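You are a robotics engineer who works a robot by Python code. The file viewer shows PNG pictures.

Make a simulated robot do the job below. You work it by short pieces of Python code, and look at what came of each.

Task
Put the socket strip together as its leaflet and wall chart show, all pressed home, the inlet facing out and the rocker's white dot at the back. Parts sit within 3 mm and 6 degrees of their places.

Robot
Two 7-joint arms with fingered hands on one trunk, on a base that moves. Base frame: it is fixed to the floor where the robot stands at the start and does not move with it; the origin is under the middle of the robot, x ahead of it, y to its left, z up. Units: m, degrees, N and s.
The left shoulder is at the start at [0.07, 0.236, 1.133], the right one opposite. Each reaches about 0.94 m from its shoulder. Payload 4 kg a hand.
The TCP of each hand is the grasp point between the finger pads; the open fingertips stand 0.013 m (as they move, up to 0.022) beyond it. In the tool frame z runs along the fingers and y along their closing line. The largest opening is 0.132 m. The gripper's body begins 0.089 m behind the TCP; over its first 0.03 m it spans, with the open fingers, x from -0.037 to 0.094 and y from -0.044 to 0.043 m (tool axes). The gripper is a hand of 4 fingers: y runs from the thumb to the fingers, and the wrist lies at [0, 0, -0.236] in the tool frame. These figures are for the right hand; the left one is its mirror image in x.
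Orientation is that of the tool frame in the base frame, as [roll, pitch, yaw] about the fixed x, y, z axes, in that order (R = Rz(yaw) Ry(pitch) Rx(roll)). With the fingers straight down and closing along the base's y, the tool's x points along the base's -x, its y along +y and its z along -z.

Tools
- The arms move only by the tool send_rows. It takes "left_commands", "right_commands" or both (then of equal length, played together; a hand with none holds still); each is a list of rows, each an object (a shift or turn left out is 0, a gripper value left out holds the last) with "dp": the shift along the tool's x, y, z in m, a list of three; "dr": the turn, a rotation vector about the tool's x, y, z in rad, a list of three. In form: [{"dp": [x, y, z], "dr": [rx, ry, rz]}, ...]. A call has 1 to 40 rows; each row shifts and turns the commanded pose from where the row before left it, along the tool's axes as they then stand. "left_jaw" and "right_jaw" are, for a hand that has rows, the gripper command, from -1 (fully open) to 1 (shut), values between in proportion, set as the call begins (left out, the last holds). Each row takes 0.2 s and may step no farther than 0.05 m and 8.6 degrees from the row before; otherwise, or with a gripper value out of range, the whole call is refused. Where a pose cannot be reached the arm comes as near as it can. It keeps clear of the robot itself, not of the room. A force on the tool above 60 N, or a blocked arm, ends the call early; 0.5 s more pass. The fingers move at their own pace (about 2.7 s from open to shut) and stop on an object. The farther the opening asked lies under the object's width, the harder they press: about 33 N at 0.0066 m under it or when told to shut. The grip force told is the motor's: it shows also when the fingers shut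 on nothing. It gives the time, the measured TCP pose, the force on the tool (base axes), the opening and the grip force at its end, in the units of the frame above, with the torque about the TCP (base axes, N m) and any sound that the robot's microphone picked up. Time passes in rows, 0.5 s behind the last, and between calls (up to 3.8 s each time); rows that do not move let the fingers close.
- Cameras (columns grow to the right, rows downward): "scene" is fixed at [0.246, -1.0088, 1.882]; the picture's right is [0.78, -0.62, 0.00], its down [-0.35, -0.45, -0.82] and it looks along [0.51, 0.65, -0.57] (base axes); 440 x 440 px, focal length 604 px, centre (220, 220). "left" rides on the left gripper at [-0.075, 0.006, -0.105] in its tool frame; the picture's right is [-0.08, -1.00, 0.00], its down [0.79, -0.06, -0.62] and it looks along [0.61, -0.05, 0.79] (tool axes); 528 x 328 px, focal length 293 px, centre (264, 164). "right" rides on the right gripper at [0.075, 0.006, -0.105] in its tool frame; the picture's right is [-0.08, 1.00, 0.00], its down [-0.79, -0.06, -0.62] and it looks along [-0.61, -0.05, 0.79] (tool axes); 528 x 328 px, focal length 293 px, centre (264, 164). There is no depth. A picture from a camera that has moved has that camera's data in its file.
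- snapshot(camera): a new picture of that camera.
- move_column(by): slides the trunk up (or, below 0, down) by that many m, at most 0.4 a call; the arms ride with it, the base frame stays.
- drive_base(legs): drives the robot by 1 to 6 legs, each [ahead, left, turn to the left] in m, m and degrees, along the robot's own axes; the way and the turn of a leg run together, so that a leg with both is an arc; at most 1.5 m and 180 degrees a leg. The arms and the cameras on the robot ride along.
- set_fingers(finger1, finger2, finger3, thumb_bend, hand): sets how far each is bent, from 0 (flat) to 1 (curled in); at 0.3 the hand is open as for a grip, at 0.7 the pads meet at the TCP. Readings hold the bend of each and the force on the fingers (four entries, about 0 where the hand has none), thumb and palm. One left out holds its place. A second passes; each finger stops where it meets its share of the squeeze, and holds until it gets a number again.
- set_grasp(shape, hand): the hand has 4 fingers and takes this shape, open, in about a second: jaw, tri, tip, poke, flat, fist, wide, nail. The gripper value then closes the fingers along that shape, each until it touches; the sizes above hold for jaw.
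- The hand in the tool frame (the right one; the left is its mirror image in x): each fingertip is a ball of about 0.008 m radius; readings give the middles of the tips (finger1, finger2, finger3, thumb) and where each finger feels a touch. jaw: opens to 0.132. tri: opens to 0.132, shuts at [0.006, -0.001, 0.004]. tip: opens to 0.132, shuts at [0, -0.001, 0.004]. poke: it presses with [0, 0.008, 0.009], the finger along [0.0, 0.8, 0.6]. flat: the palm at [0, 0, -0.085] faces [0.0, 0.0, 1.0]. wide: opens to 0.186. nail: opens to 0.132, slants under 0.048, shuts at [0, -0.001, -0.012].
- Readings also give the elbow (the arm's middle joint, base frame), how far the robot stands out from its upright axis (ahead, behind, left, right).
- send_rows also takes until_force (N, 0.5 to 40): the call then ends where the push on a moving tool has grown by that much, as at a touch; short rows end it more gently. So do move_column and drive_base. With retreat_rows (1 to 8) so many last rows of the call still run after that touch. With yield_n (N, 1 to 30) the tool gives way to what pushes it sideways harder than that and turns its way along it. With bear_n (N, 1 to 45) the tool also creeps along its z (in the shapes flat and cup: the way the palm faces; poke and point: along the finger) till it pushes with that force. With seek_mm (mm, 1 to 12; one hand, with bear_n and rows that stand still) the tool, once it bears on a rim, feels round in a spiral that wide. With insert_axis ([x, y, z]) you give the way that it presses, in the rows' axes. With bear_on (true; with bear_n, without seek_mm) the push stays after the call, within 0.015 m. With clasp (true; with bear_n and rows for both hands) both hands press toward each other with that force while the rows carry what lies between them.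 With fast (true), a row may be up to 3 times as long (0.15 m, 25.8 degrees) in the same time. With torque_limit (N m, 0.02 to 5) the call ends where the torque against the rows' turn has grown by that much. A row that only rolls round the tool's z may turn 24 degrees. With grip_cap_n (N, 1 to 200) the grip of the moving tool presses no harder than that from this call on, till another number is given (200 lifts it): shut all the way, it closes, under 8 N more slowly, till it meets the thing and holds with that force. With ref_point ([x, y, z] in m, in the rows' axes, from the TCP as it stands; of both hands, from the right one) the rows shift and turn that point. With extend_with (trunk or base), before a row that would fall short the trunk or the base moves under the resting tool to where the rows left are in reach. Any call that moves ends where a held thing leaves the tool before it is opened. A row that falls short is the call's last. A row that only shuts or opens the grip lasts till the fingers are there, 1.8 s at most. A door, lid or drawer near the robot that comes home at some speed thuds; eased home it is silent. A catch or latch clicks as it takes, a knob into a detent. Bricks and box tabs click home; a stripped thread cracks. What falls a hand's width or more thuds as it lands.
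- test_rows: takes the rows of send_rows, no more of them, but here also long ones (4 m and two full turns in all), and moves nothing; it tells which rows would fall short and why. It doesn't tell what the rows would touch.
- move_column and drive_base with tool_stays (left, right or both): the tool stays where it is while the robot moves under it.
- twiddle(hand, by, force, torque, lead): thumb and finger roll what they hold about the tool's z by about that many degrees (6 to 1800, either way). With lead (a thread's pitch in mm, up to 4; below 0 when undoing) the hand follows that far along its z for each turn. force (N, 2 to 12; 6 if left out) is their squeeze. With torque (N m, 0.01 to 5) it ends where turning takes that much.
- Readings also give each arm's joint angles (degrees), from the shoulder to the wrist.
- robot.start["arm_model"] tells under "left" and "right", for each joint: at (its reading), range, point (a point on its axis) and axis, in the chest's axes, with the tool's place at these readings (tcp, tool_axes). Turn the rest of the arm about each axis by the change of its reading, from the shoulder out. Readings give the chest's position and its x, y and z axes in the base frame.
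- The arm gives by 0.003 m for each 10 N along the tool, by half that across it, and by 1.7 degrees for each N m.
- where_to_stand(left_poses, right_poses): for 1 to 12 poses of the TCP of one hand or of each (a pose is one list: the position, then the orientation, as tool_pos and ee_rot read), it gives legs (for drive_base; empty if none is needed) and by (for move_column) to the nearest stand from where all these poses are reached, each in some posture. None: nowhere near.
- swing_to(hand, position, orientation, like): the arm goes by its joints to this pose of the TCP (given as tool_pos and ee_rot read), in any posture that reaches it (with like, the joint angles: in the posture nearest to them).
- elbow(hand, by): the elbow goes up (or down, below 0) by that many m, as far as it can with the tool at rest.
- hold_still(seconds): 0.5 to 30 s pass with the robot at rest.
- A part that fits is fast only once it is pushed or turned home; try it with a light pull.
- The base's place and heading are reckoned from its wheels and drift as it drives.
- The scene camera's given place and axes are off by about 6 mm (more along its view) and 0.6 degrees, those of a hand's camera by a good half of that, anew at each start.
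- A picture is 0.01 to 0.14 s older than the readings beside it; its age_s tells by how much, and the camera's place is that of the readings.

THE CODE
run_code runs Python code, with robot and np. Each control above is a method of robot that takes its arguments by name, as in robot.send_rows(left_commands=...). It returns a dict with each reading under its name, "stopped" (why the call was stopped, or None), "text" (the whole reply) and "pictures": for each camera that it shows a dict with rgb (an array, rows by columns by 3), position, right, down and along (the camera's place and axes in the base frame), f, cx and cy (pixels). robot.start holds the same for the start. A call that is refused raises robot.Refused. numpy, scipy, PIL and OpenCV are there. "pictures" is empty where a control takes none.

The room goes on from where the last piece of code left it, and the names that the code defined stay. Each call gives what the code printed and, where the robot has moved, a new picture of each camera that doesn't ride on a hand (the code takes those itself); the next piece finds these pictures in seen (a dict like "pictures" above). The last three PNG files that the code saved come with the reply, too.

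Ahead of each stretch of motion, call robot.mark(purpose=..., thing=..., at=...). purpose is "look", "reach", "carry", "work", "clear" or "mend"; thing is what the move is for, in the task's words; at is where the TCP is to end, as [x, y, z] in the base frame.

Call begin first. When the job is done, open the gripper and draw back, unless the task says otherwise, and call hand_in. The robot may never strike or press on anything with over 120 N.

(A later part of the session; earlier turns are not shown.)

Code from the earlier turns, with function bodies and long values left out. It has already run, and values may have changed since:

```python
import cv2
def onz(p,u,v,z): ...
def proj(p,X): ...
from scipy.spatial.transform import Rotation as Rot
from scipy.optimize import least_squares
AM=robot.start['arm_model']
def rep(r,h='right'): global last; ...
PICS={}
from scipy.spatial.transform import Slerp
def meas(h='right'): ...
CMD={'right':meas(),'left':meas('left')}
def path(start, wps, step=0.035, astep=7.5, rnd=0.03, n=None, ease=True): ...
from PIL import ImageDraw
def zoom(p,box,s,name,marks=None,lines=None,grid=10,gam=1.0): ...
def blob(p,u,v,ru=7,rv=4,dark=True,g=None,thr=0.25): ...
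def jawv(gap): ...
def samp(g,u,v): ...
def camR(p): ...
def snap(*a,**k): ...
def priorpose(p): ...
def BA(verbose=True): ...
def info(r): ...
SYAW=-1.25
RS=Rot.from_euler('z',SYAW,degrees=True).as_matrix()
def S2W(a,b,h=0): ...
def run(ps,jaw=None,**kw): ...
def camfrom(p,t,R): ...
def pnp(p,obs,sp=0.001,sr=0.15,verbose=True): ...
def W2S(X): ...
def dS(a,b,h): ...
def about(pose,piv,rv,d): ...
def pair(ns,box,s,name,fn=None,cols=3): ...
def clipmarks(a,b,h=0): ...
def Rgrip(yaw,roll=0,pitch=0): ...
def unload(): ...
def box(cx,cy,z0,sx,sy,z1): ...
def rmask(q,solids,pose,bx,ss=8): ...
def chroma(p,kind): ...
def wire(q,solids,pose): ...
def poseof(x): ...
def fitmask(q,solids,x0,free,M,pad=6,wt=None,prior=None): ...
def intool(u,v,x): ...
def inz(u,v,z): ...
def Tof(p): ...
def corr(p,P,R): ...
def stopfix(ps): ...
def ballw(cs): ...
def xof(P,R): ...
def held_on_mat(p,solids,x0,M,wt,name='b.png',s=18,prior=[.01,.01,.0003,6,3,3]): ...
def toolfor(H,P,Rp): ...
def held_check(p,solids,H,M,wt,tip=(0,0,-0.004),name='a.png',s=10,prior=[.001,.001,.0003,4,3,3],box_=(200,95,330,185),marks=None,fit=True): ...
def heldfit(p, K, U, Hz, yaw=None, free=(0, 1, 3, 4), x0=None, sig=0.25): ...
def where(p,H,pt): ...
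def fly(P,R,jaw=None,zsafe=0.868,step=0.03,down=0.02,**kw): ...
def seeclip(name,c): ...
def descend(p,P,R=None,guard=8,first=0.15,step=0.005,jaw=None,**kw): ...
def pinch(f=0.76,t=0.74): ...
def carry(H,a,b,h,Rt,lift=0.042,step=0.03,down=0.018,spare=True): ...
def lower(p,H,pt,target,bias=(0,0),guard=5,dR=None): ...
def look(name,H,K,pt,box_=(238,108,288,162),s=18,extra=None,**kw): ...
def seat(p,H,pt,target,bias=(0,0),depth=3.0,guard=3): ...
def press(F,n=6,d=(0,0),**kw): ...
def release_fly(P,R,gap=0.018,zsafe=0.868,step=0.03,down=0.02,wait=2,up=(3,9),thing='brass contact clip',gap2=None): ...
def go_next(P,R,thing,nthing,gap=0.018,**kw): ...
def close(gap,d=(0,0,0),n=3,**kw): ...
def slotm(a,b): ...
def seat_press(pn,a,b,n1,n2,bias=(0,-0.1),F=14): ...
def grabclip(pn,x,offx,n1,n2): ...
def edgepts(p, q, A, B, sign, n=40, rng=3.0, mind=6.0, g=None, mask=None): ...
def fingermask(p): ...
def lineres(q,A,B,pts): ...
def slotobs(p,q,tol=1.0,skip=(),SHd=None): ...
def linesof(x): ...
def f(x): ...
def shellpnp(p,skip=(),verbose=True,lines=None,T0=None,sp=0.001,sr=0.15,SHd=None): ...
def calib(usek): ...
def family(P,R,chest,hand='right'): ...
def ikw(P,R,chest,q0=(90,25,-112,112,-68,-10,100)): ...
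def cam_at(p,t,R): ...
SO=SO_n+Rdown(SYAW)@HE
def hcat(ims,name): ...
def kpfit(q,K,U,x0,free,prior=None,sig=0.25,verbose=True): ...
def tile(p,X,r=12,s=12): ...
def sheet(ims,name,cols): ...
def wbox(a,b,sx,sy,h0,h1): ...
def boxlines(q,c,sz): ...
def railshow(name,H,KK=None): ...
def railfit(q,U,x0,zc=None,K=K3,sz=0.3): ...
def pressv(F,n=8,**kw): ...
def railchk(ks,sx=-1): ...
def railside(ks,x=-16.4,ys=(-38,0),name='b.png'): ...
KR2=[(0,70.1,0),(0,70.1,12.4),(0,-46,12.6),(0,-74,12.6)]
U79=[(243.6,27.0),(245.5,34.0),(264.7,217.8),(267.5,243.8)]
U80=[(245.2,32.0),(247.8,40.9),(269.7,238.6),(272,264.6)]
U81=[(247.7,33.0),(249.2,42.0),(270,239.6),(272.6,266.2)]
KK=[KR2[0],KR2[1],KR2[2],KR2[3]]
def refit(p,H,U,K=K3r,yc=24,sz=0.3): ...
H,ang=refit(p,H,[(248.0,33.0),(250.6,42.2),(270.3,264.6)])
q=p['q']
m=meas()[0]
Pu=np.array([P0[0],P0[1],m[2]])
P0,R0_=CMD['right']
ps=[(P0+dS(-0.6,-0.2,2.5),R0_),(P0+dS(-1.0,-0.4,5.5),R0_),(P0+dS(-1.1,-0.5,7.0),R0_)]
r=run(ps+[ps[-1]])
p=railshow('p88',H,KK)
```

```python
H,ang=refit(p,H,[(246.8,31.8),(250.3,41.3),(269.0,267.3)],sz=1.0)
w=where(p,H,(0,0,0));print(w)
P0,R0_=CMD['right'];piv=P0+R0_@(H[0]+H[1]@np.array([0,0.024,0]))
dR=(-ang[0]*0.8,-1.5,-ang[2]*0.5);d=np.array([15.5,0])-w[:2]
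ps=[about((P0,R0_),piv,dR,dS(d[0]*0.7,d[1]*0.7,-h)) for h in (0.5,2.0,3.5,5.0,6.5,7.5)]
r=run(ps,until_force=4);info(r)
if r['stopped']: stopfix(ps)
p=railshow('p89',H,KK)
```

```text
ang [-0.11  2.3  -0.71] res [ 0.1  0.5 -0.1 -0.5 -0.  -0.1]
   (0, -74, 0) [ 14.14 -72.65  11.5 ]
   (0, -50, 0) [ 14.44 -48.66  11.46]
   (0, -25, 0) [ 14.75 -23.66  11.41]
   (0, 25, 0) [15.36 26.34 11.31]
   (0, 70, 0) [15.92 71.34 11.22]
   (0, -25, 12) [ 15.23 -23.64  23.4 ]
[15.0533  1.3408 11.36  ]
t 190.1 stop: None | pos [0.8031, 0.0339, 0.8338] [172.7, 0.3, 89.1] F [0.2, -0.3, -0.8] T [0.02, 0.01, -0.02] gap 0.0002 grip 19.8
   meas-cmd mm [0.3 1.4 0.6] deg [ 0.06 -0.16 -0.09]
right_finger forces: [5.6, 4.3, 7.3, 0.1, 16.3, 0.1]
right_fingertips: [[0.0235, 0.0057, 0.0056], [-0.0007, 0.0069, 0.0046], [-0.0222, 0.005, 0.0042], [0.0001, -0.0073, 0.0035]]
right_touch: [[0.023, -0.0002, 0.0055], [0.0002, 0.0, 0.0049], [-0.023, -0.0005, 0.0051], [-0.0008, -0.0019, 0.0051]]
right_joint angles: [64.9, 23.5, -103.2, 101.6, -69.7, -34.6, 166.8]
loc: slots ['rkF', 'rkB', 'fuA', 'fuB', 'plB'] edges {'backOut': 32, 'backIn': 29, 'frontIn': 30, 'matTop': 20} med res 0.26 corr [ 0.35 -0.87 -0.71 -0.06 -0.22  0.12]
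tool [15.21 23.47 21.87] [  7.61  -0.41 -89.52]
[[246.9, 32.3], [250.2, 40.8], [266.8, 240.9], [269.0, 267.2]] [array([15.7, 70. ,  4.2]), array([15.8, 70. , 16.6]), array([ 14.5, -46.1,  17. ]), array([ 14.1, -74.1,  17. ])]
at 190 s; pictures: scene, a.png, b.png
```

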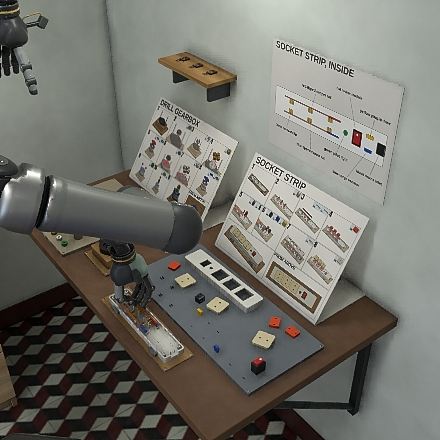

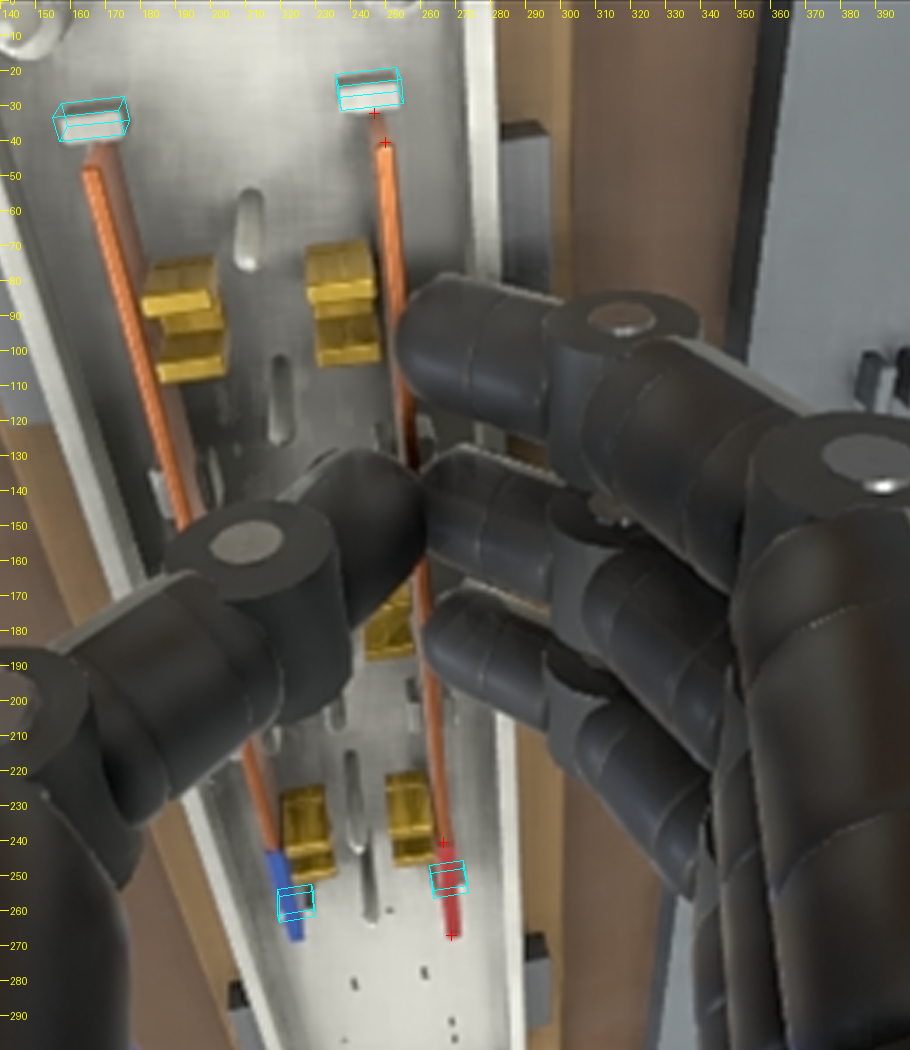

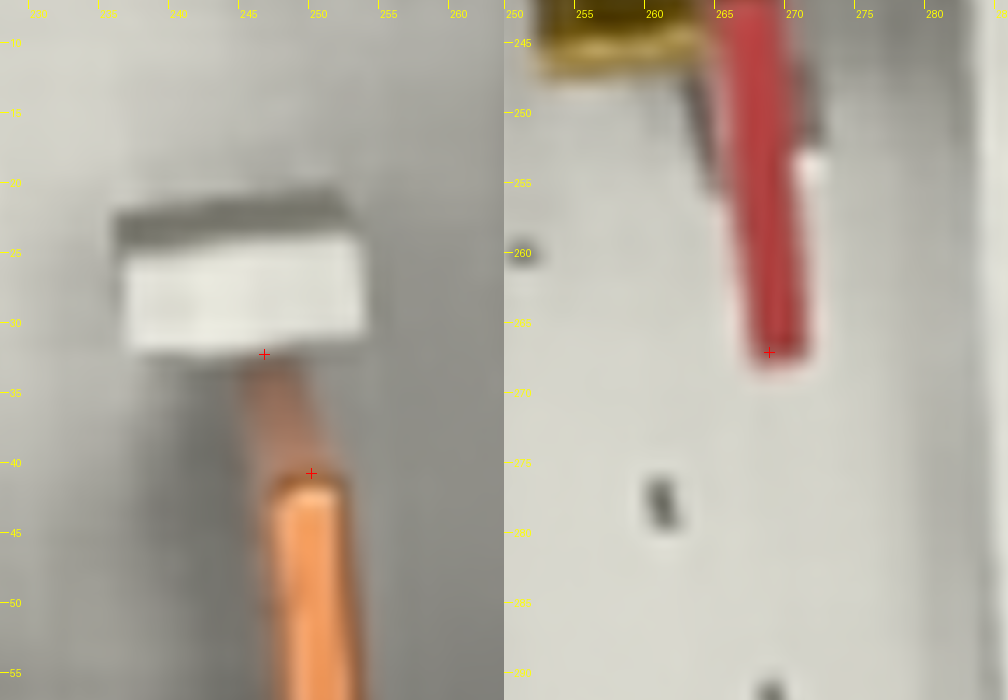

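```python
r=press(16,7)
p=railshow('p90',H,KK);q=p['q']
hcat([zoom(p,(235,25,265,55),14,None,gam=.8,grid=5),zoom(p,(152,35,182,65),14,None,gam=.8,grid=5),zoom(p,(208,238,238,280),14,None,gam=.8,grid=5),zoom(p,(255,232,285,274),14,None,gam=.8,grid=5)],'b.png')
```

```text
t 191.7 stop: None | pos [0.8045, 0.0335, 0.8312] [172.4, 0.1, 89.0] F [-2.7, -3.0, 15.4] T [0.07, -0.02, -0.03] gap 0.0002 grip 19.6
   meas-cmd mm [ 1.7  1.  -2. ] deg [ 0.25 -0.46 -0.18]
right_mean force: [-1.54, -2.16, 13.47]
right_finger forces: [13.4, 6.8, 9.6, 0.1, 22.7, 0.0]
right_fingertips: [[0.0235, 0.0057, 0.0056], [0.0005, 0.0056, 0.0045], [-0.0222, 0.005, 0.0042], [0.0001, -0.0073, 0.0035]]
right_touch: [[0.023, 0.0025, 0.0071], [-0.0002, 0.0013, 0.0047], [-0.023, 0.0021, 0.0057], [0.0004, -0.0023, 0.0037]]
right_joint angles: [64.5, 23.6, -103.1, 101.0, -69.0, -34.8, 165.9]
loc: slots ['varA', 'varB', 'rkF', 'rkB', 'fuA', 'fuB', 'plB'] edges {'backOut': 32, 'backIn': 30, 'frontIn': 30, 'matTop': 18} med res 0.25 corr [-0.46 -0.11 -1.47 -0.03 -0.2   0.07]
tool [15.49 23.93 18.89] [  7.77  -0.22 -89.64]
[[246.9, 32.3], [250.2, 40.8], [266.8, 240.9], [269.0, 267.2]] [array([16.1, 70.5,  1.4]), array([16.3, 70.5, 13.8]), array([ 14.6, -45.6,  13.8]), array([ 14.2, -73.6,  13.7])]
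at 192 s; pictures: scene, a.png, b.png
```

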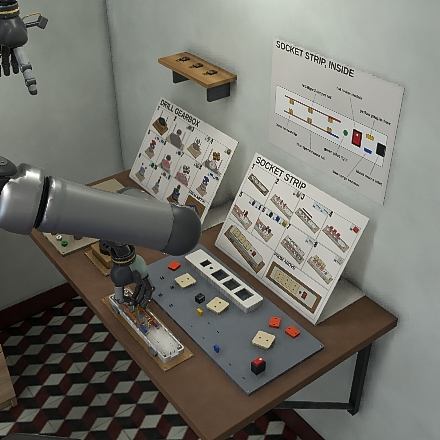

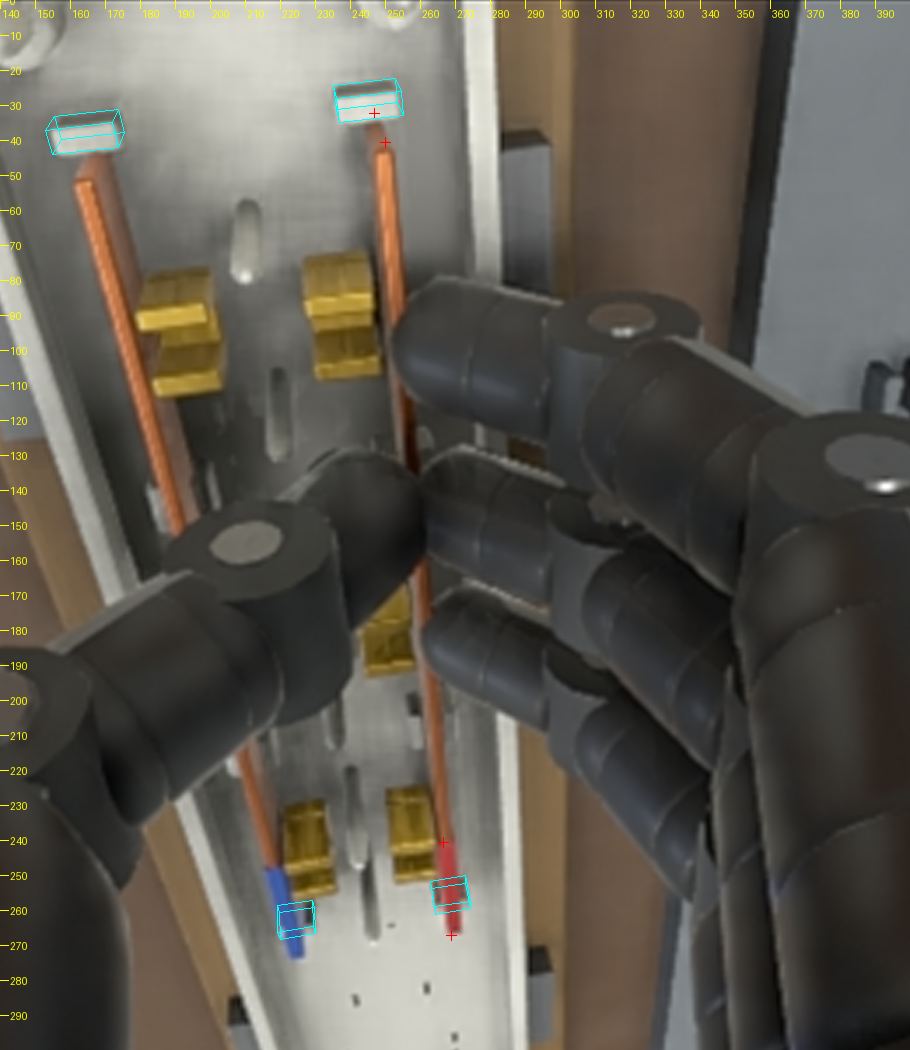

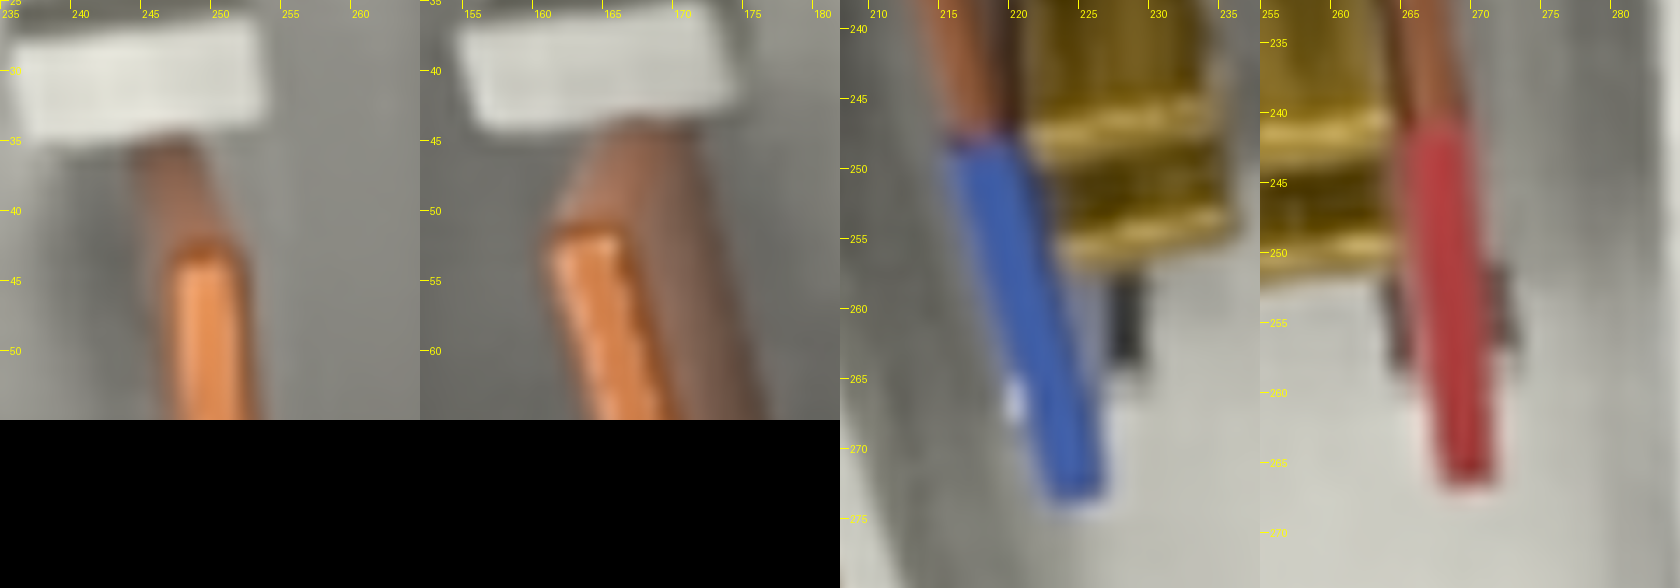

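```python
ref=S2W(129.1,55.3,-0.3)
for k,U,fr in [('p79',U79,[0,1,2,5]),('p80',U80,[0,1,2,5]),('p81',U81,[0,1,2,4,5])]:
    pp=PICS[k];t,R=priorpose(pp);q=cam_at(pp,t,R);x=kpfit(q,KR2,U,np.r_[ref,0,0,SYAW],fr)
    t=t+(ref-x[:3]);pp['T']=(t,R);pp['q']=cam_at(pp,t,R)
hcat([zoom(PICS['p79'],(310,20,400,110),8,None,gam=.8),zoom(PICS['p81'],(325,25,435,125),7.2,None,gam=.8)],'a.png')
cands=[]
for k,pp in PICS.items():
    if 'tp' not in pp or pp['rgb'].shape[1]!=528: continue
    q=pp['q'] if 'q' in pp else cam_at(pp,*priorpose(pp))
    for nm,c in [('sh1',(0.9705,0.102,0.813)),('sh2',(1.0385,-0.233,0.813)),('sh3',(1.0485,-0.283,0.813))]:
        X=np.array(c);u,v=proj(q,X)
        if (X-q['position'])@q['along']>0 and 15<u<513 and 15<v<313 and not fingermask(pp)[int(v),int(u)]:
            cands.append((nm,round(float(np.linalg.norm(X-q['position'])),3),k,round(u),round(v),'q' in pp,W2S(q['position']).round()))
cands.sort(key=lambda a:a[:2])
for nm in ('sh1','sh2','sh3'):
    for c in [c for c in cands if c[0]==nm][:9]: print(c)
```

```text
fit: shell [128.81  54.97   1.  ] ang [ 0.    0.   -0.07] res [-0.   0.1  0.  -0.1  0.   0.  -0.  -0. ]
fit: shell [129.6   55.44  -1.26] ang [ 0.    0.   -0.14] res [ 0.1  0.3 -0.1 -0.3 -0.3 -0.1  0.3  0.1]
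fit: shell [128.82  55.45  -0.66] ang [ 0.   -1.97 -0.3 ] res [ 0.   0.2 -0.  -0.2 -0.1  0.2  0.1 -0.2]
('sh1', 0.148, 'p80', 363, 87, True, array([124., 155., 126.]))
('sh1', 0.148, 'p81', 365, 88, True, array([123., 156., 125.]))
('sh1', 0.166, 'p79', 348, 78, True, array([123., 158., 145.]))
('sh1', 0.277, 'p57', 334, 305, True, array([-66.,  54., 120.]))
('sh1', 0.279, 'p56', 331, 298, True, array([-66.,  55., 127.]))
('sh1', 0.288, 'p55', 327, 277, True, array([-64.,  53., 147.]))
('sh1', 0.299, 'p50', 332, 311, True, array([-88.,  53., 126.]))
('sh1', 0.304, 'p49', 325, 289, True, array([-84.,  55., 146.]))
('sh1', 0.31, 'p63', 20, 287, True, array([ -12., -104.,  140.]))
('sh2', 0.244, 'p39', 188, 285, True, array([  55., -169.,  123.]))
('sh2', 0.244, 'p40', 190, 285, True, array([  54., -170.,  123.]))
('sh2', 0.247, 'p41', 190, 280, True, array([  54., -169.,  127.]))
('sh2', 0.253, 'p38', 191, 271, True, array([  53., -168.,  136.]))
('sh2', 0.273, 'p48', 322, 308, True, array([  11., -269.,  120.]))
('sh2', 0.274, 'p47', 321, 306, True, array([  11., -268.,  121.]))
('sh2', 0.283, 'p46', 319, 282, True, array([  12., -270.,  141.]))
('sh2', 0.291, 'p30', 200, 294, True, array([  10., -166.,  140.]))
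('sh2', 0.409, 'p2', 154, 169, True, array([ -6., -80., 274.]))
('sh3', 0.283, 'p54', 321, 312, True, array([  12., -319.,  121.]))
('sh3', 0.284, 'p53', 321, 312, True, array([  12., -319.,  121.]))
('sh3', 0.287, 'p19', 83, 304, True, array([  55., -136.,  122.]))
('sh3', 0.287, 'p20', 78, 305, True, array([  56., -133.,  121.]))
('sh3', 0.289, 'p52', 319, 293, True, array([  13., -319.,  137.]))
('sh3', 0.291, 'p46', 264, 293, True, array([  12., -270.,  141.]))
('sh3', 0.294, 'p18', 90, 281, True, array([  57., -135.,  140.]))
('sh3', 0.437, 'p1', 90, 21, False, array([ 63., -81., 329.]))
('sh3', 0.542, 'p58', 38, 259, True, array([-66.,  54., 260.]))
at 192 s; pictures: a.png
```

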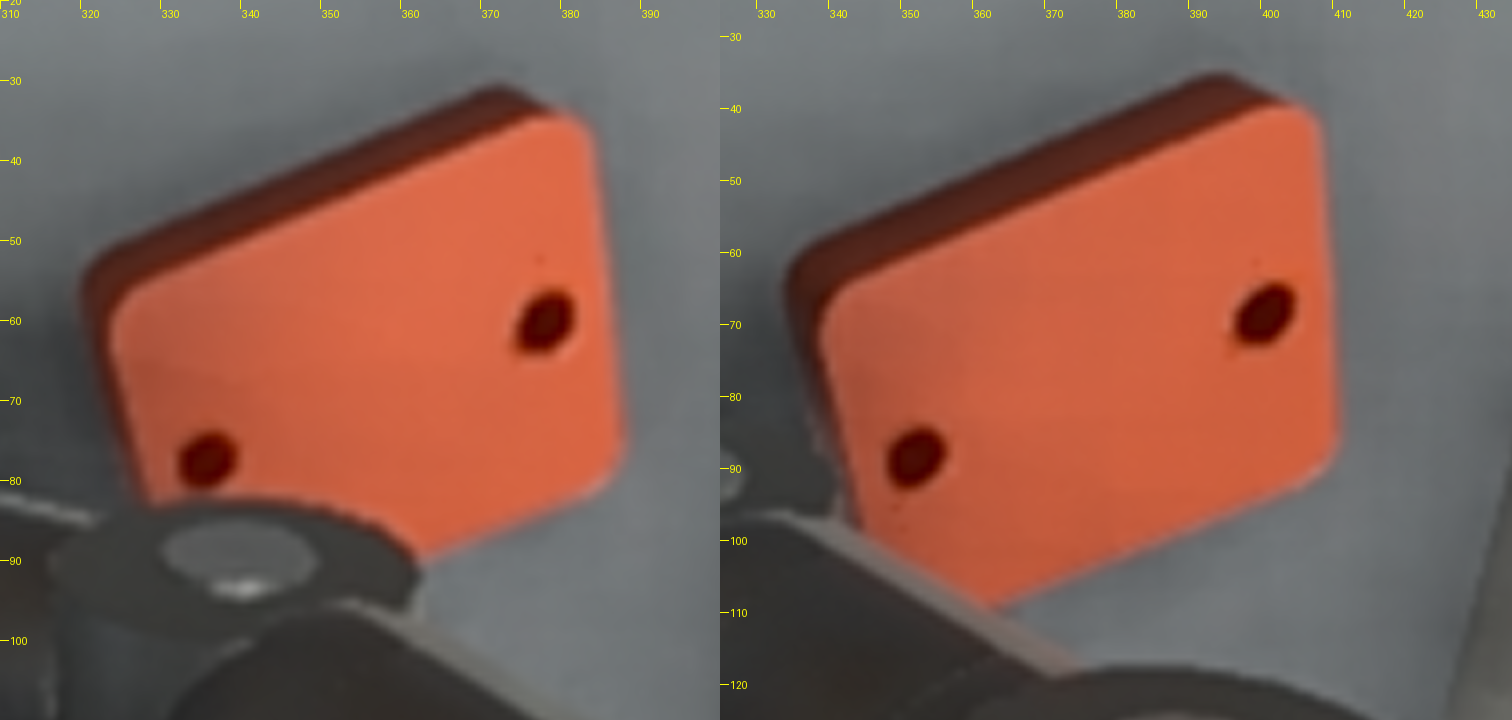

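```python
from skimage import measure as _sm
```

```text
Traceback (most recent call last):
  File "code133", line 1, in <module>
    from skimage import measure as _sm
ModuleNotFoundError: No module named 'skimage'
at 192 s; pictures: none, as the robot has not moved
```

```python
def rrect(a,b,r,step=2.0):
    # outline points and outward normals, mm; a along x, b along y
    P=[];N=[]
    for sx,sy,a0 in[(1,1,0),(-1,1,90),(-1,-1,180),(1,-1,270)]:
        c=np.array([sx*(a/2-r),sy*(b/2-r)])
        for t in np.radians(a0+np.array([15,45,75])): n=np.array([np.cos(t),np.sin(t)]);P.append(c+r*n);N.append(n)
    return np.array(P),np.array(N)
def prism(a,b,r,z0,z1,na=9,nb=9,c=(0,0)):
    P,N=rrect(a,b,r);P=list(P);N=list(N)
    for s in(-1,1):
        for u in np.linspace(-1,1,na): P.append([u*(a/2-r),s*b/2]);N.append([0,s])
        for u in np.linspace(-1,1,nb): P.append([s*a/2,u*(b/2-r)]);N.append([s,0])
    P=np.array(P)+c;N=np.array(N,float);n=len(P)
    X=np.vstack([np.c_[P,np.full(n,z1)],np.c_[P,np.full(n,z0)]]);Nn=np.c_[np.vstack([N,N]),np.zeros(2*n)]
    return X,Nn,np.r_[np.zeros(n),np.ones(n)].astype(bool)   # last: only seen where its side face is
def edgefit(views,model,x0,free,sig,kps=None,its=(4,2.5,1.5),ming=5,show=None,masks=None,verbose=True,s=8):
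    # x: [a,b,h (shell mm), rx, ry, yaw (deg, shell), model params...]; model(params)->X,N,bottomflag,(K)
    x=np.array(x0,float);free=list(free);x00=x.copy()
    def world(x):
        out=model(x[6:]);Rp=RS@Rot.from_euler('xyz',x[3:6],degrees=True).as_matrix();P=S2W(*x[:3])
        K=P+np.array(out[3])/1000@Rp.T if len(out)>3 else None
        return P+out[0]/1000@Rp.T,out[1]@Rp.T,out[2],K,Rp
    for rng in its:
        X,N,B,K,Rp=world(x);obs=[]
        for vi,p in enumerate(views):
            q=p['q'];a=p['f32'];fm=fingermask(p) if masks is None else masks[vi]
            T=np.cross(Rp[:,2],N) if N.shape[1]==3 else None
            uv=proj(q,X);tv=proj(q,X+T*1e-4)-uv;tv/=np.linalg.norm(tv,axis=1)[:,None]+1e-12;nv=np.c_[-tv[:,1],tv[:,0]]
            ok=(~B|(((q['position']-X)*N).sum(1)>0.012))&(uv[:,0]>5)&(uv[:,0]<523)&(uv[:,1]>5)&(uv[:,1]<323)
            I=[];U=[];NV=[];ts=np.arange(-rng-.8,rng+.81,.1)
            for i in np.where(ok)[0]:
                if fm[int(uv[i,1]),int(uv[i,0])]: continue
                pr=np.array([np.mean([samp(a[...,c],uv[i,0]+ts*nv[i,0]+k*tv[i,0],uv[i,1]+ts*nv[i,1]+k*tv[i,1]) for k in(-.7,0,.7)],0) for c in range(3)])
                g=np.linalg.norm(np.gradient(cv2.GaussianBlur(pr.astype(np.float32),(31,1),5),axis=1),axis=0)*10/1.7
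                pk=[k for k in range(8,len(ts)-8) if g[k]>=g[k-1] and g[k]>g[k+1] and g[k]>ming]
                if not pk: continue
                k=max(pk,key=lambda k:g[k]*np.exp(-(ts[k]/rng)**2))
                I.append(i);U.append(uv[i]+ts[k]*nv[i]);NV.append(nv[i])
            obs.append((np.array(I,int),np.array(U).reshape(-1,2),np.array(NV).reshape(-1,2)))
        def f(z):
            y=x.copy();y[free]=z;X,N,B,K,_=world(y);r=[(z-x00[free])/np.array(sig)]
            for vi,(p,(I,U,NV)) in enumerate(zip(views,obs)):
                if len(I): r.append(((proj(p['q'],X[I])-U)*NV).sum(1)/0.45)
                for ki,uvk in (kps[vi] if kps else []): r.append((proj(p['q'],K[ki])-uvk)/0.15)
            return np.concatenate(r)
        so=least_squares(f,x[free],loss='cauchy',f_scale=1.5);x[free]=so.x
    if verbose: print('edgefit',x.round(2).tolist(),'n',[len(o[0]) for o in obs],'med px',(np.median(np.abs(so.fun[len(free):]))*.45).round(2))
    if show:
        X,N,B,K,_=world(x);ims=[]
        for p,(I,U,NV) in zip(views,obs):
            uv=proj(p['q'],X);lo=np.maximum(uv.min(0)-8,0).astype(int);hi=np.minimum(uv.max(0)+8,[528,328]).astype(int);sc=min(s,620/(hi-lo).max())
            im=zoom(p,(lo[0],lo[1],hi[0],hi[1]),sc,None,gam=.8,marks=[] if K is None else list(proj(p['q'],K)));d=ImageDraw.Draw(im)
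            for i in range(len(uv)):
                u,v=(uv[i]-lo)*sc;d.ellipse([u-1.5,v-1.5,u+1.5,v+1.5],fill=(0,255,255) if i in I else (0,0,255))
            ims.append(im)
        hcat(ims,show)
    return x
def m_sh(pr):
    a,b,r,h,hs=pr;X,N,B=prism(a,b,r,0,h);return X,N,B,[(0,-hs,h),(0,hs,h)]
def redg(p): return p['f32'][...,0]
V=[PICS['p79'],PICS['p81']]
kp=[[(0,blob(V[0],335.8,77.5,6,5,g=redg(V[0]))),(1,blob(V[0],378,60,6,6,g=redg(V[0])))],[(0,blob(V[1],352.3,88.5,6,6,g=redg(V[1]))),(1,blob(V[1],400.5,68.5,6,6,g=redg(V[1])))]]
A=W2S(onz(V[0]['q'],*kp[0][0][1],SO[2]+.005));B_=W2S(onz(V[0]['q'],*kp[0][1][1],SO[2]+.005));print(A,B_)
c=(A+B_)/2;yaw=np.degrees(np.arctan2(*(B_-A)[1::-1]))-90
xs1=edgefit(V,m_sh,[c[0],c[1],-0.3,0,0,yaw,26,30,3,5,11],[0,1,5,6,7,8,9,10],[3,3,5,3,3,2,3,1],kps=kp,show='a.png',its=(5,3,1.5))
```

```text
[173.2324  96.842    5.    ] [194.331 104.405   5.   ]
edgefit [182.95, 102.1, -0.3, 0.0, 0.0, -73.4, 25.05, 29.94, 3.37, 7.27, 10.94] n [40, 42] med px 0.13
at 192 s; pictures: a.png
```

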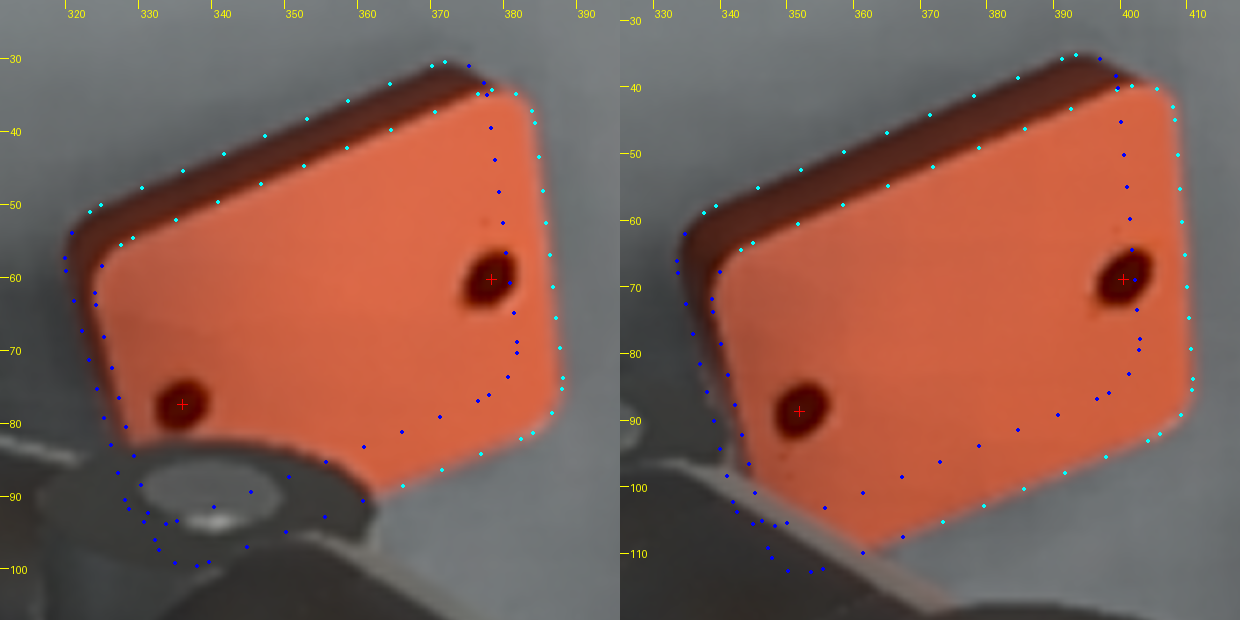

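```python
SHP=[25.0,30.0,3.3,7.2,11.0]
hcat([zoom(PICS['p41'],(160,255,220,305),8,None,gam=.8),zoom(PICS['p46'],(235,260,350,320),8,None,gam=.8)],'a.png')
for k in('p41','p46'):
    pp=PICS[k];print(k,(pp['q']['position']-cam_at(pp,*priorpose(pp))['position'])*1000)
```

```text
p41 [0. 0. 0.]
p46 [0. 0. 0.]
at 192 s; pictures: a.png
```

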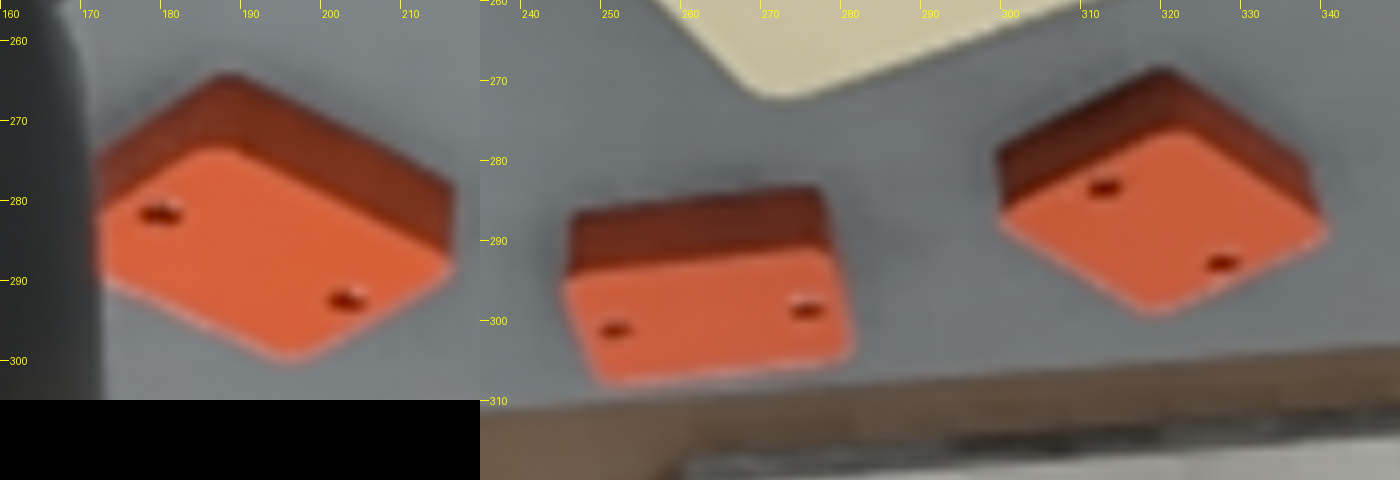

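```python
def from_holes(q,u1,u2,h):
    A=W2S(onz(q,*u1,SO[2]+h/1000));B_=W2S(onz(q,*u2,SO[2]+h/1000));c=(A+B_)/2
    yaw=(np.degrees(np.arctan2(*(B_-A)[1::-1]))-90+90)%180-90
    print(c.round(1),'yaw',round(yaw,1),'dist',np.linalg.norm(B_-A).round(1));return c,yaw
c2,y2=from_holes(PICS['p41']['q'],(180,281.8),(203.3,292.6),7);c2b,y2b=from_holes(PICS['p46']['q'],(313,283.5),(327.7,292.9),7)
c3,y3=from_holes(PICS['p46']['q'],(252,301.2),(275.8,298.7),7)
ch=np.array(last['chest_position']) if 'chest_position' in last else None;print([k for k in last.keys()])
for nm,c,yw in [('sh1',xs1[:2],xs1[5]),('sh2',c2,y2),('sh3',c3,y3)]:
    for hz in (1.378,1.30,1.25):
        print(nm,hz,round(yw+90,1),ikw(S2W(c[0],c[1],14),Rgrip(SYAW+yw+90,4,0),np.array([0.389,0.1073,hz])))
print(AM['right']['range'])
```

```text
[ 257.8 -235.6    7. ] yaw -51.5 dist 22.0
[ 258. -237.    7.] yaw -52.3 dist 22.0
[ 271.2 -287.7    7. ] yaw 3.9 dist 21.8
['stopped', 'text', 'time_s', 'left_tool_pos', 'left_ee_rot', 'left_contact_force', 'left_mean force', 'left_ft_torque', 'left_finger_gap', 'left_grip_force', 'left_shape', 'left_bend', 'left_finger forces', 'left_fingertips', 'left_joint angles', 'left_elbow', 'right_tool_pos', 'right_ee_rot', 'right_contact_force', 'right_mean force', 'right_ft_torque', 'right_finger_gap', 'right_grip_force', 'right_shape', 'right_bend', 'right_finger forces', 'right_fingertips', 'right_touch', 'right_joint angles', 'right_elbow', "right joints allow a turn about the tool's z of", 'trunk travel left (down, up)', 'robot x, y, heading', 'stands out', 'chest position', 'chest axes', 'pictures']
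sh1 1.378 16.6 (array([  70.,   -3., -105.,   40.,  -64.,    1.,   30.]), np.float64(0.0))
sh1 1.3 16.6 (array([  83.,    2., -113.,   58.,  -64.,    8.,   44.]), np.float64(0.0))
sh1 1.25 16.6 (array([  90.,    3., -116.,   66.,  -64.,   13.,   50.]), np.float64(0.0))
sh2 1.378 38.5 (array([  74.,   14., -139.,   24.,  -46.,   41.,   -5.]), np.float64(0.0001))
sh2 1.3 38.5 (array([  82.,   24., -118.,   37.,  -65.,   24.,  -17.]), np.float64(0.0))
sh2 1.25 38.5 (array([  89.,   27., -121.,   47.,  -67.,   24.,  -13.]), np.float64(0.0))
sh3 1.378 93.9 (array([  71.,   14., -147.,   15.,  -42.,   47.,  -60.]), np.float64(0.0117))
sh3 1.3 93.9 (array([  82.,   17., -145.,   25.,  -53.,   46.,  -65.]), np.float64(0.0001))
sh3 1.25 93.9 (array([  88.,   20., -137.,   31.,  -64.,   39.,  -73.]), np.float64(0.0001))
[[-66.0, 170.0], [-23.0, 147.0], [-147.0, 147.0], [2.0, 144.0], [-84.0, 84.0], [-115.0, 115.0], [-172.0, 172.0]]
at 192 s; pictures: none, as the robot has not moved
```

```python
def release(thing,gap,up=(-1,1.2,5,12),dx=0,dy=0):
    P0,R0_=CMD['right'];m=meas()[0];Pu=np.array([P0[0],P0[1],m[2]])
    robot.mark(purpose='clear',thing=thing,at=[float(v) for v in Pu+[0,0,up[-1]/1000]])
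    r=run([(Pu+dS(dx,dy,h),R0_) for h in up],jaw=jawv(gap));info(r);return r
r=release('red-tipped rail',0.008)
Rt=Rgrip(SYAW+xs1[5]+90,4,0);Pt=S2W(xs1[0],xs1[1],138)
P0,R0_=CMD['right']
Rm=Slerp([0,1],Rot.from_matrix([R0_,Rt]))(0.06).as_matrix()
robot.mark(purpose='reach',thing='orange shutter',at=[float(v) for v in S2W(xs1[0],xs1[1],14)])
ps=path(CMD['right'],[(P0+[0.004,0,0.035],Rm),(Pt,Rt)],rnd=0.03,step=0.03)
r=run(ps,jaw=jawv(0.035),grip_cap_n=200);info(r)
p=snap('p91',show=False)
r=rep(robot.move_column(by=-0.10));info(r)
CMD['right']=(CMD['right'][0]-[0,0,0.10],CMD['right'][1]);CMD['left']=meas('left');print((meas()[0]-CMD['right'][0])*1000,last['chest position'])
def prior(p):
    t,R=priorpose(p);p['T']=(t,R);p['q']=cam_at(p,t,R);return p
p=prior(snap('p92',show=False));prior(PICS['p91'])
zoom(PICS['p91'],(0,0,528,328),2.5,'b.png',gam=.8,grid=20)
zoom(p,(0,0,528,328),2.5,'a.png',gam=.8,grid=20,marks=[proj(p['q'],S2W(xs1[0],xs1[1],7))])
```

```text
t 193.0 stop: None | pos [0.8036, 0.0323, 0.8418] [172.5, 0.3, 89.0] F [-0.2, 0.1, 0.5] T [-0.01, 0.01, 0.0] gap 0.0083 grip 0.2
   meas-cmd mm [ 0.8 -0.2 -1.4] deg [ 0.05 -0.36 -0.18]
right_finger forces: [0.0, 0.0, 0.0, 0.1, 0.0, 0.1]
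right_fingertips: [[0.0232, 0.0109, 0.0048], [-0.0002, 0.0115, 0.0049], [-0.0224, 0.0114, 0.0051], [0.0002, -0.0123, 0.0035]]
right_joint angles: [65.4, 23.8, -102.3, 102.8, -71.3, -34.3, 167.9]
t 196.9 stop: None | pos [0.9752, 0.1092, 0.9479] [176.3, 0.0, -164.8] F [-0.7, 0.4, -0.3] T [0.03, 0.02, -0.02] gap 0.0341 grip 0.0
   meas-cmd mm [ 2.4  1.3 -0.9] deg [-0.29 -0.08 -0.15]
right_finger forces: [0.1, 0.0, 0.0, 0.0, 0.0, 0.1]
right_fingertips: [[0.0225, 0.0249, 0.005], [0.0005, 0.025, 0.0046], [-0.0224, 0.0255, 0.0047], [-0.0004, -0.0275, 0.0042]]
right_joint angles: [88.1, 3.9, -110.9, 64.9, -67.1, 9.4, 48.1]
t 198.7 stop: None | pos [0.9741, 0.1094, 0.8488] [176.2, 0.1, -164.9] F [0.6, -0.7, -0.4] T [0.0, 0.01, -0.03] gap 0.0341 grip 0.0
right_finger forces: [0.1, 0.0, 0.1, 0.0, 0.1, 0.1]
right_fingertips: [[0.0225, 0.0249, 0.005], [0.0005, 0.025, 0.0046], [-0.0224, 0.0255, 0.0047], [-0.0004, -0.0275, 0.0042]]
right_joint angles: [88.0, 3.8, -110.9, 64.7, -67.0, 9.3, 48.2]
[1.318 1.48  0.   ] [0.3903, 0.1073, 1.2785]
at 199 s; pictures: scene, b.png, a.png
```

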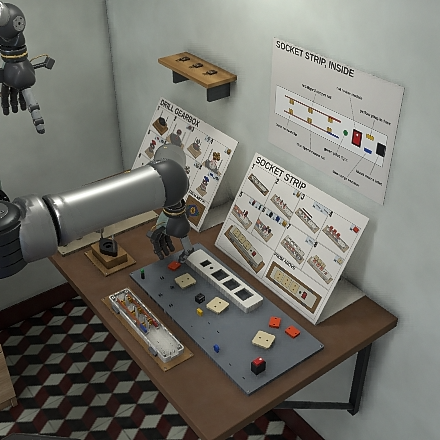

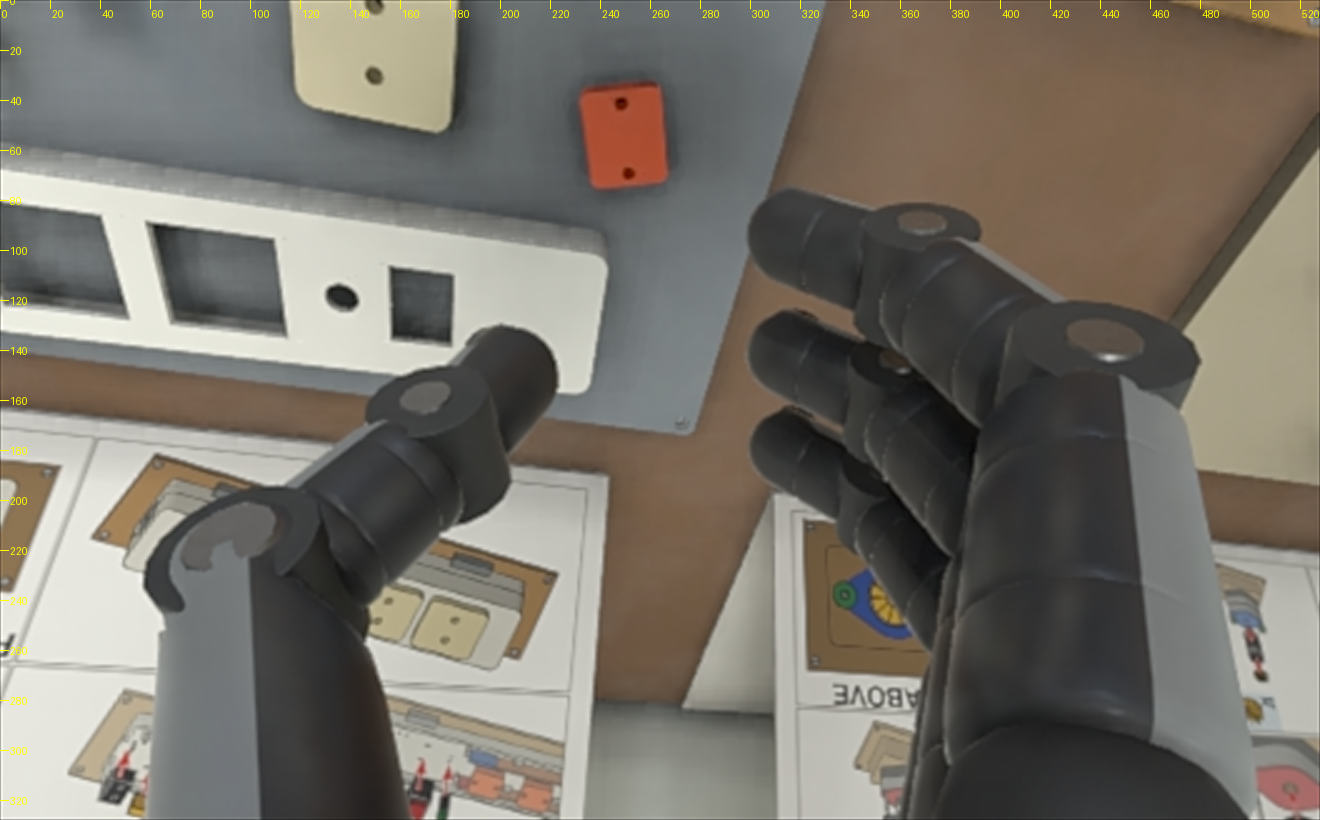

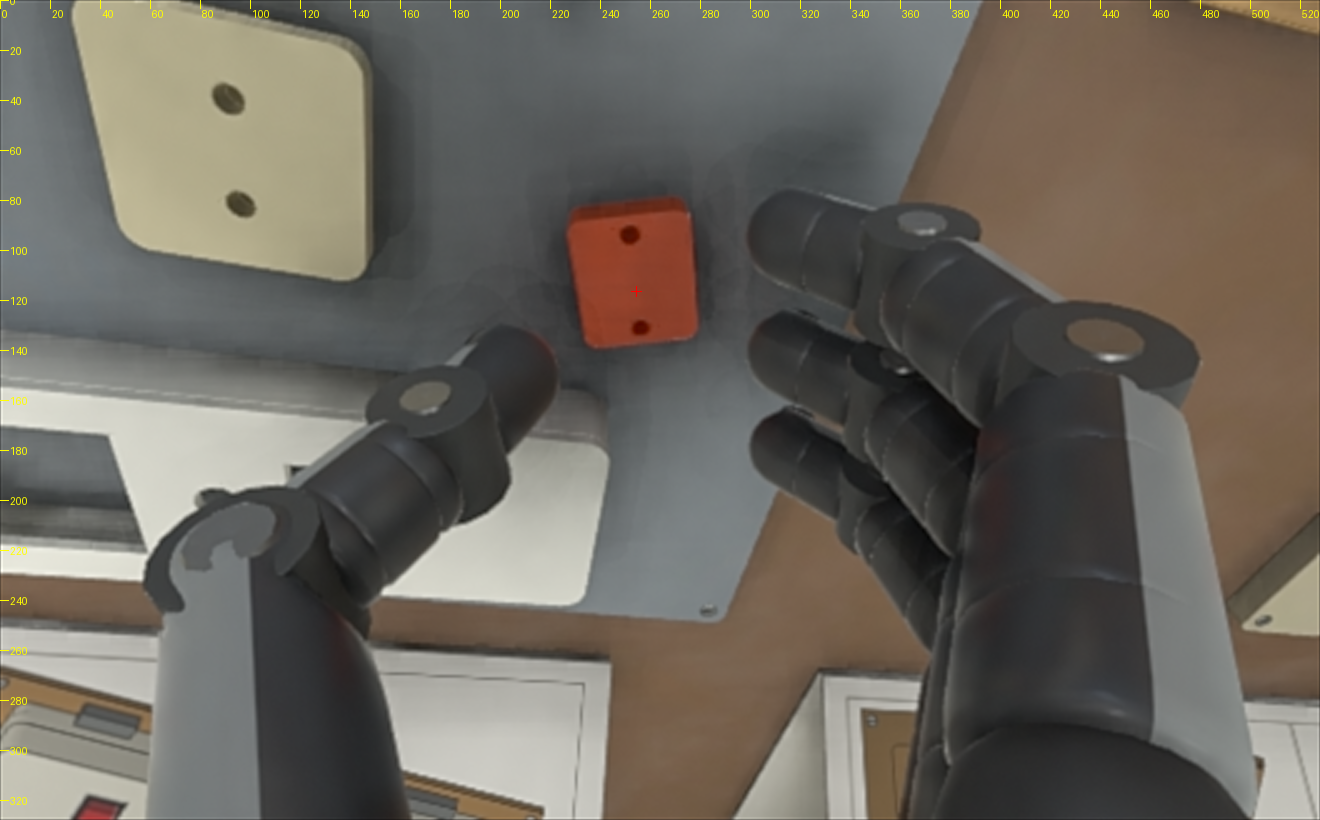

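```python
def holes(p,x,model=m_sh,r=5):
    out=model(x[6:]);Rp=RS@Rot.from_euler('xyz',x[3:6],degrees=True).as_matrix();K=S2W(*x[:3])+np.array(out[3])/1000@Rp.T;o=[]
    fm=fingermask(p)
    for i,(u,v) in enumerate(proj(p['q'],K)):
        if 8<u<520 and 8<v<320: o.append((i,blob(p,u,v,r+1,r,g=redg(p))))
    return o
c,yw=from_holes(p['q'],blob(p,252,94,6,5,g=redg(p)),blob(p,256.3,131,6,5,g=redg(p)),7)
x=np.r_[c[0],c[1],-0.3,0,0,yw,SHP]
x=edgefit([p],m_sh,x,[0,1,2,5],[3,3,1.0,5],kps=[holes(p,x)],show='a.png',masks=[np.zeros((328,528),bool)],its=(2.5,1.5))
def pw(x): return S2W(*x[:3]),RS@Rot.from_euler('xyz',x[3:6],degrees=True).as_matrix()
Pp,Rp=pw(x);Rt=Rgrip(SYAW+x[5]+90,0.7,0)
G=Pp+[0,0,0.0155]+Rt@np.array([0,0.0003,0])
r=descend(p,G,Rt,guard=2.5)
p=prior(snap('p93',show=False));print('tool',W2S(p['T'][0]))
zoom(p,(150,60,380,230),5,'b.png',gam=.8)
```

```text
[181.2 101.6   7. ] yaw -73.3 dist 21.8
edgefit [181.38, 101.65, -0.48, 0.0, 0.0, -73.34, 25.0, 30.0, 3.3, 7.2, 11.0] n [61] med px 0.1
t 200.1 stop: None | pos [0.9719, 0.1072, 0.8249] [179.5, 0.0, -164.4] F [-0.3, 0.0, 0.4] T [0.0, 0.0, 0.0] gap 0.0341 grip 0.0
   meas-cmd mm [ 2.   0.9 -0.9] deg [-0.35 -0.25  0.01]
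right_finger forces: [0.1, 0.1, 0.0, 0.0, 0.2, 0.1]
right_fingertips: [[0.0225, 0.0249, 0.005], [0.0005, 0.025, 0.0046], [-0.0224, 0.0255, 0.0047], [-0.0004, -0.0275, 0.0042]]
right_joint angles: [86.1, 1.0, -113.1, 61.8, -67.1, 7.5, 47.9]
tool [182.1828 100.9732  14.3339]
at 200 s; pictures: scene, a.png, b.png
```

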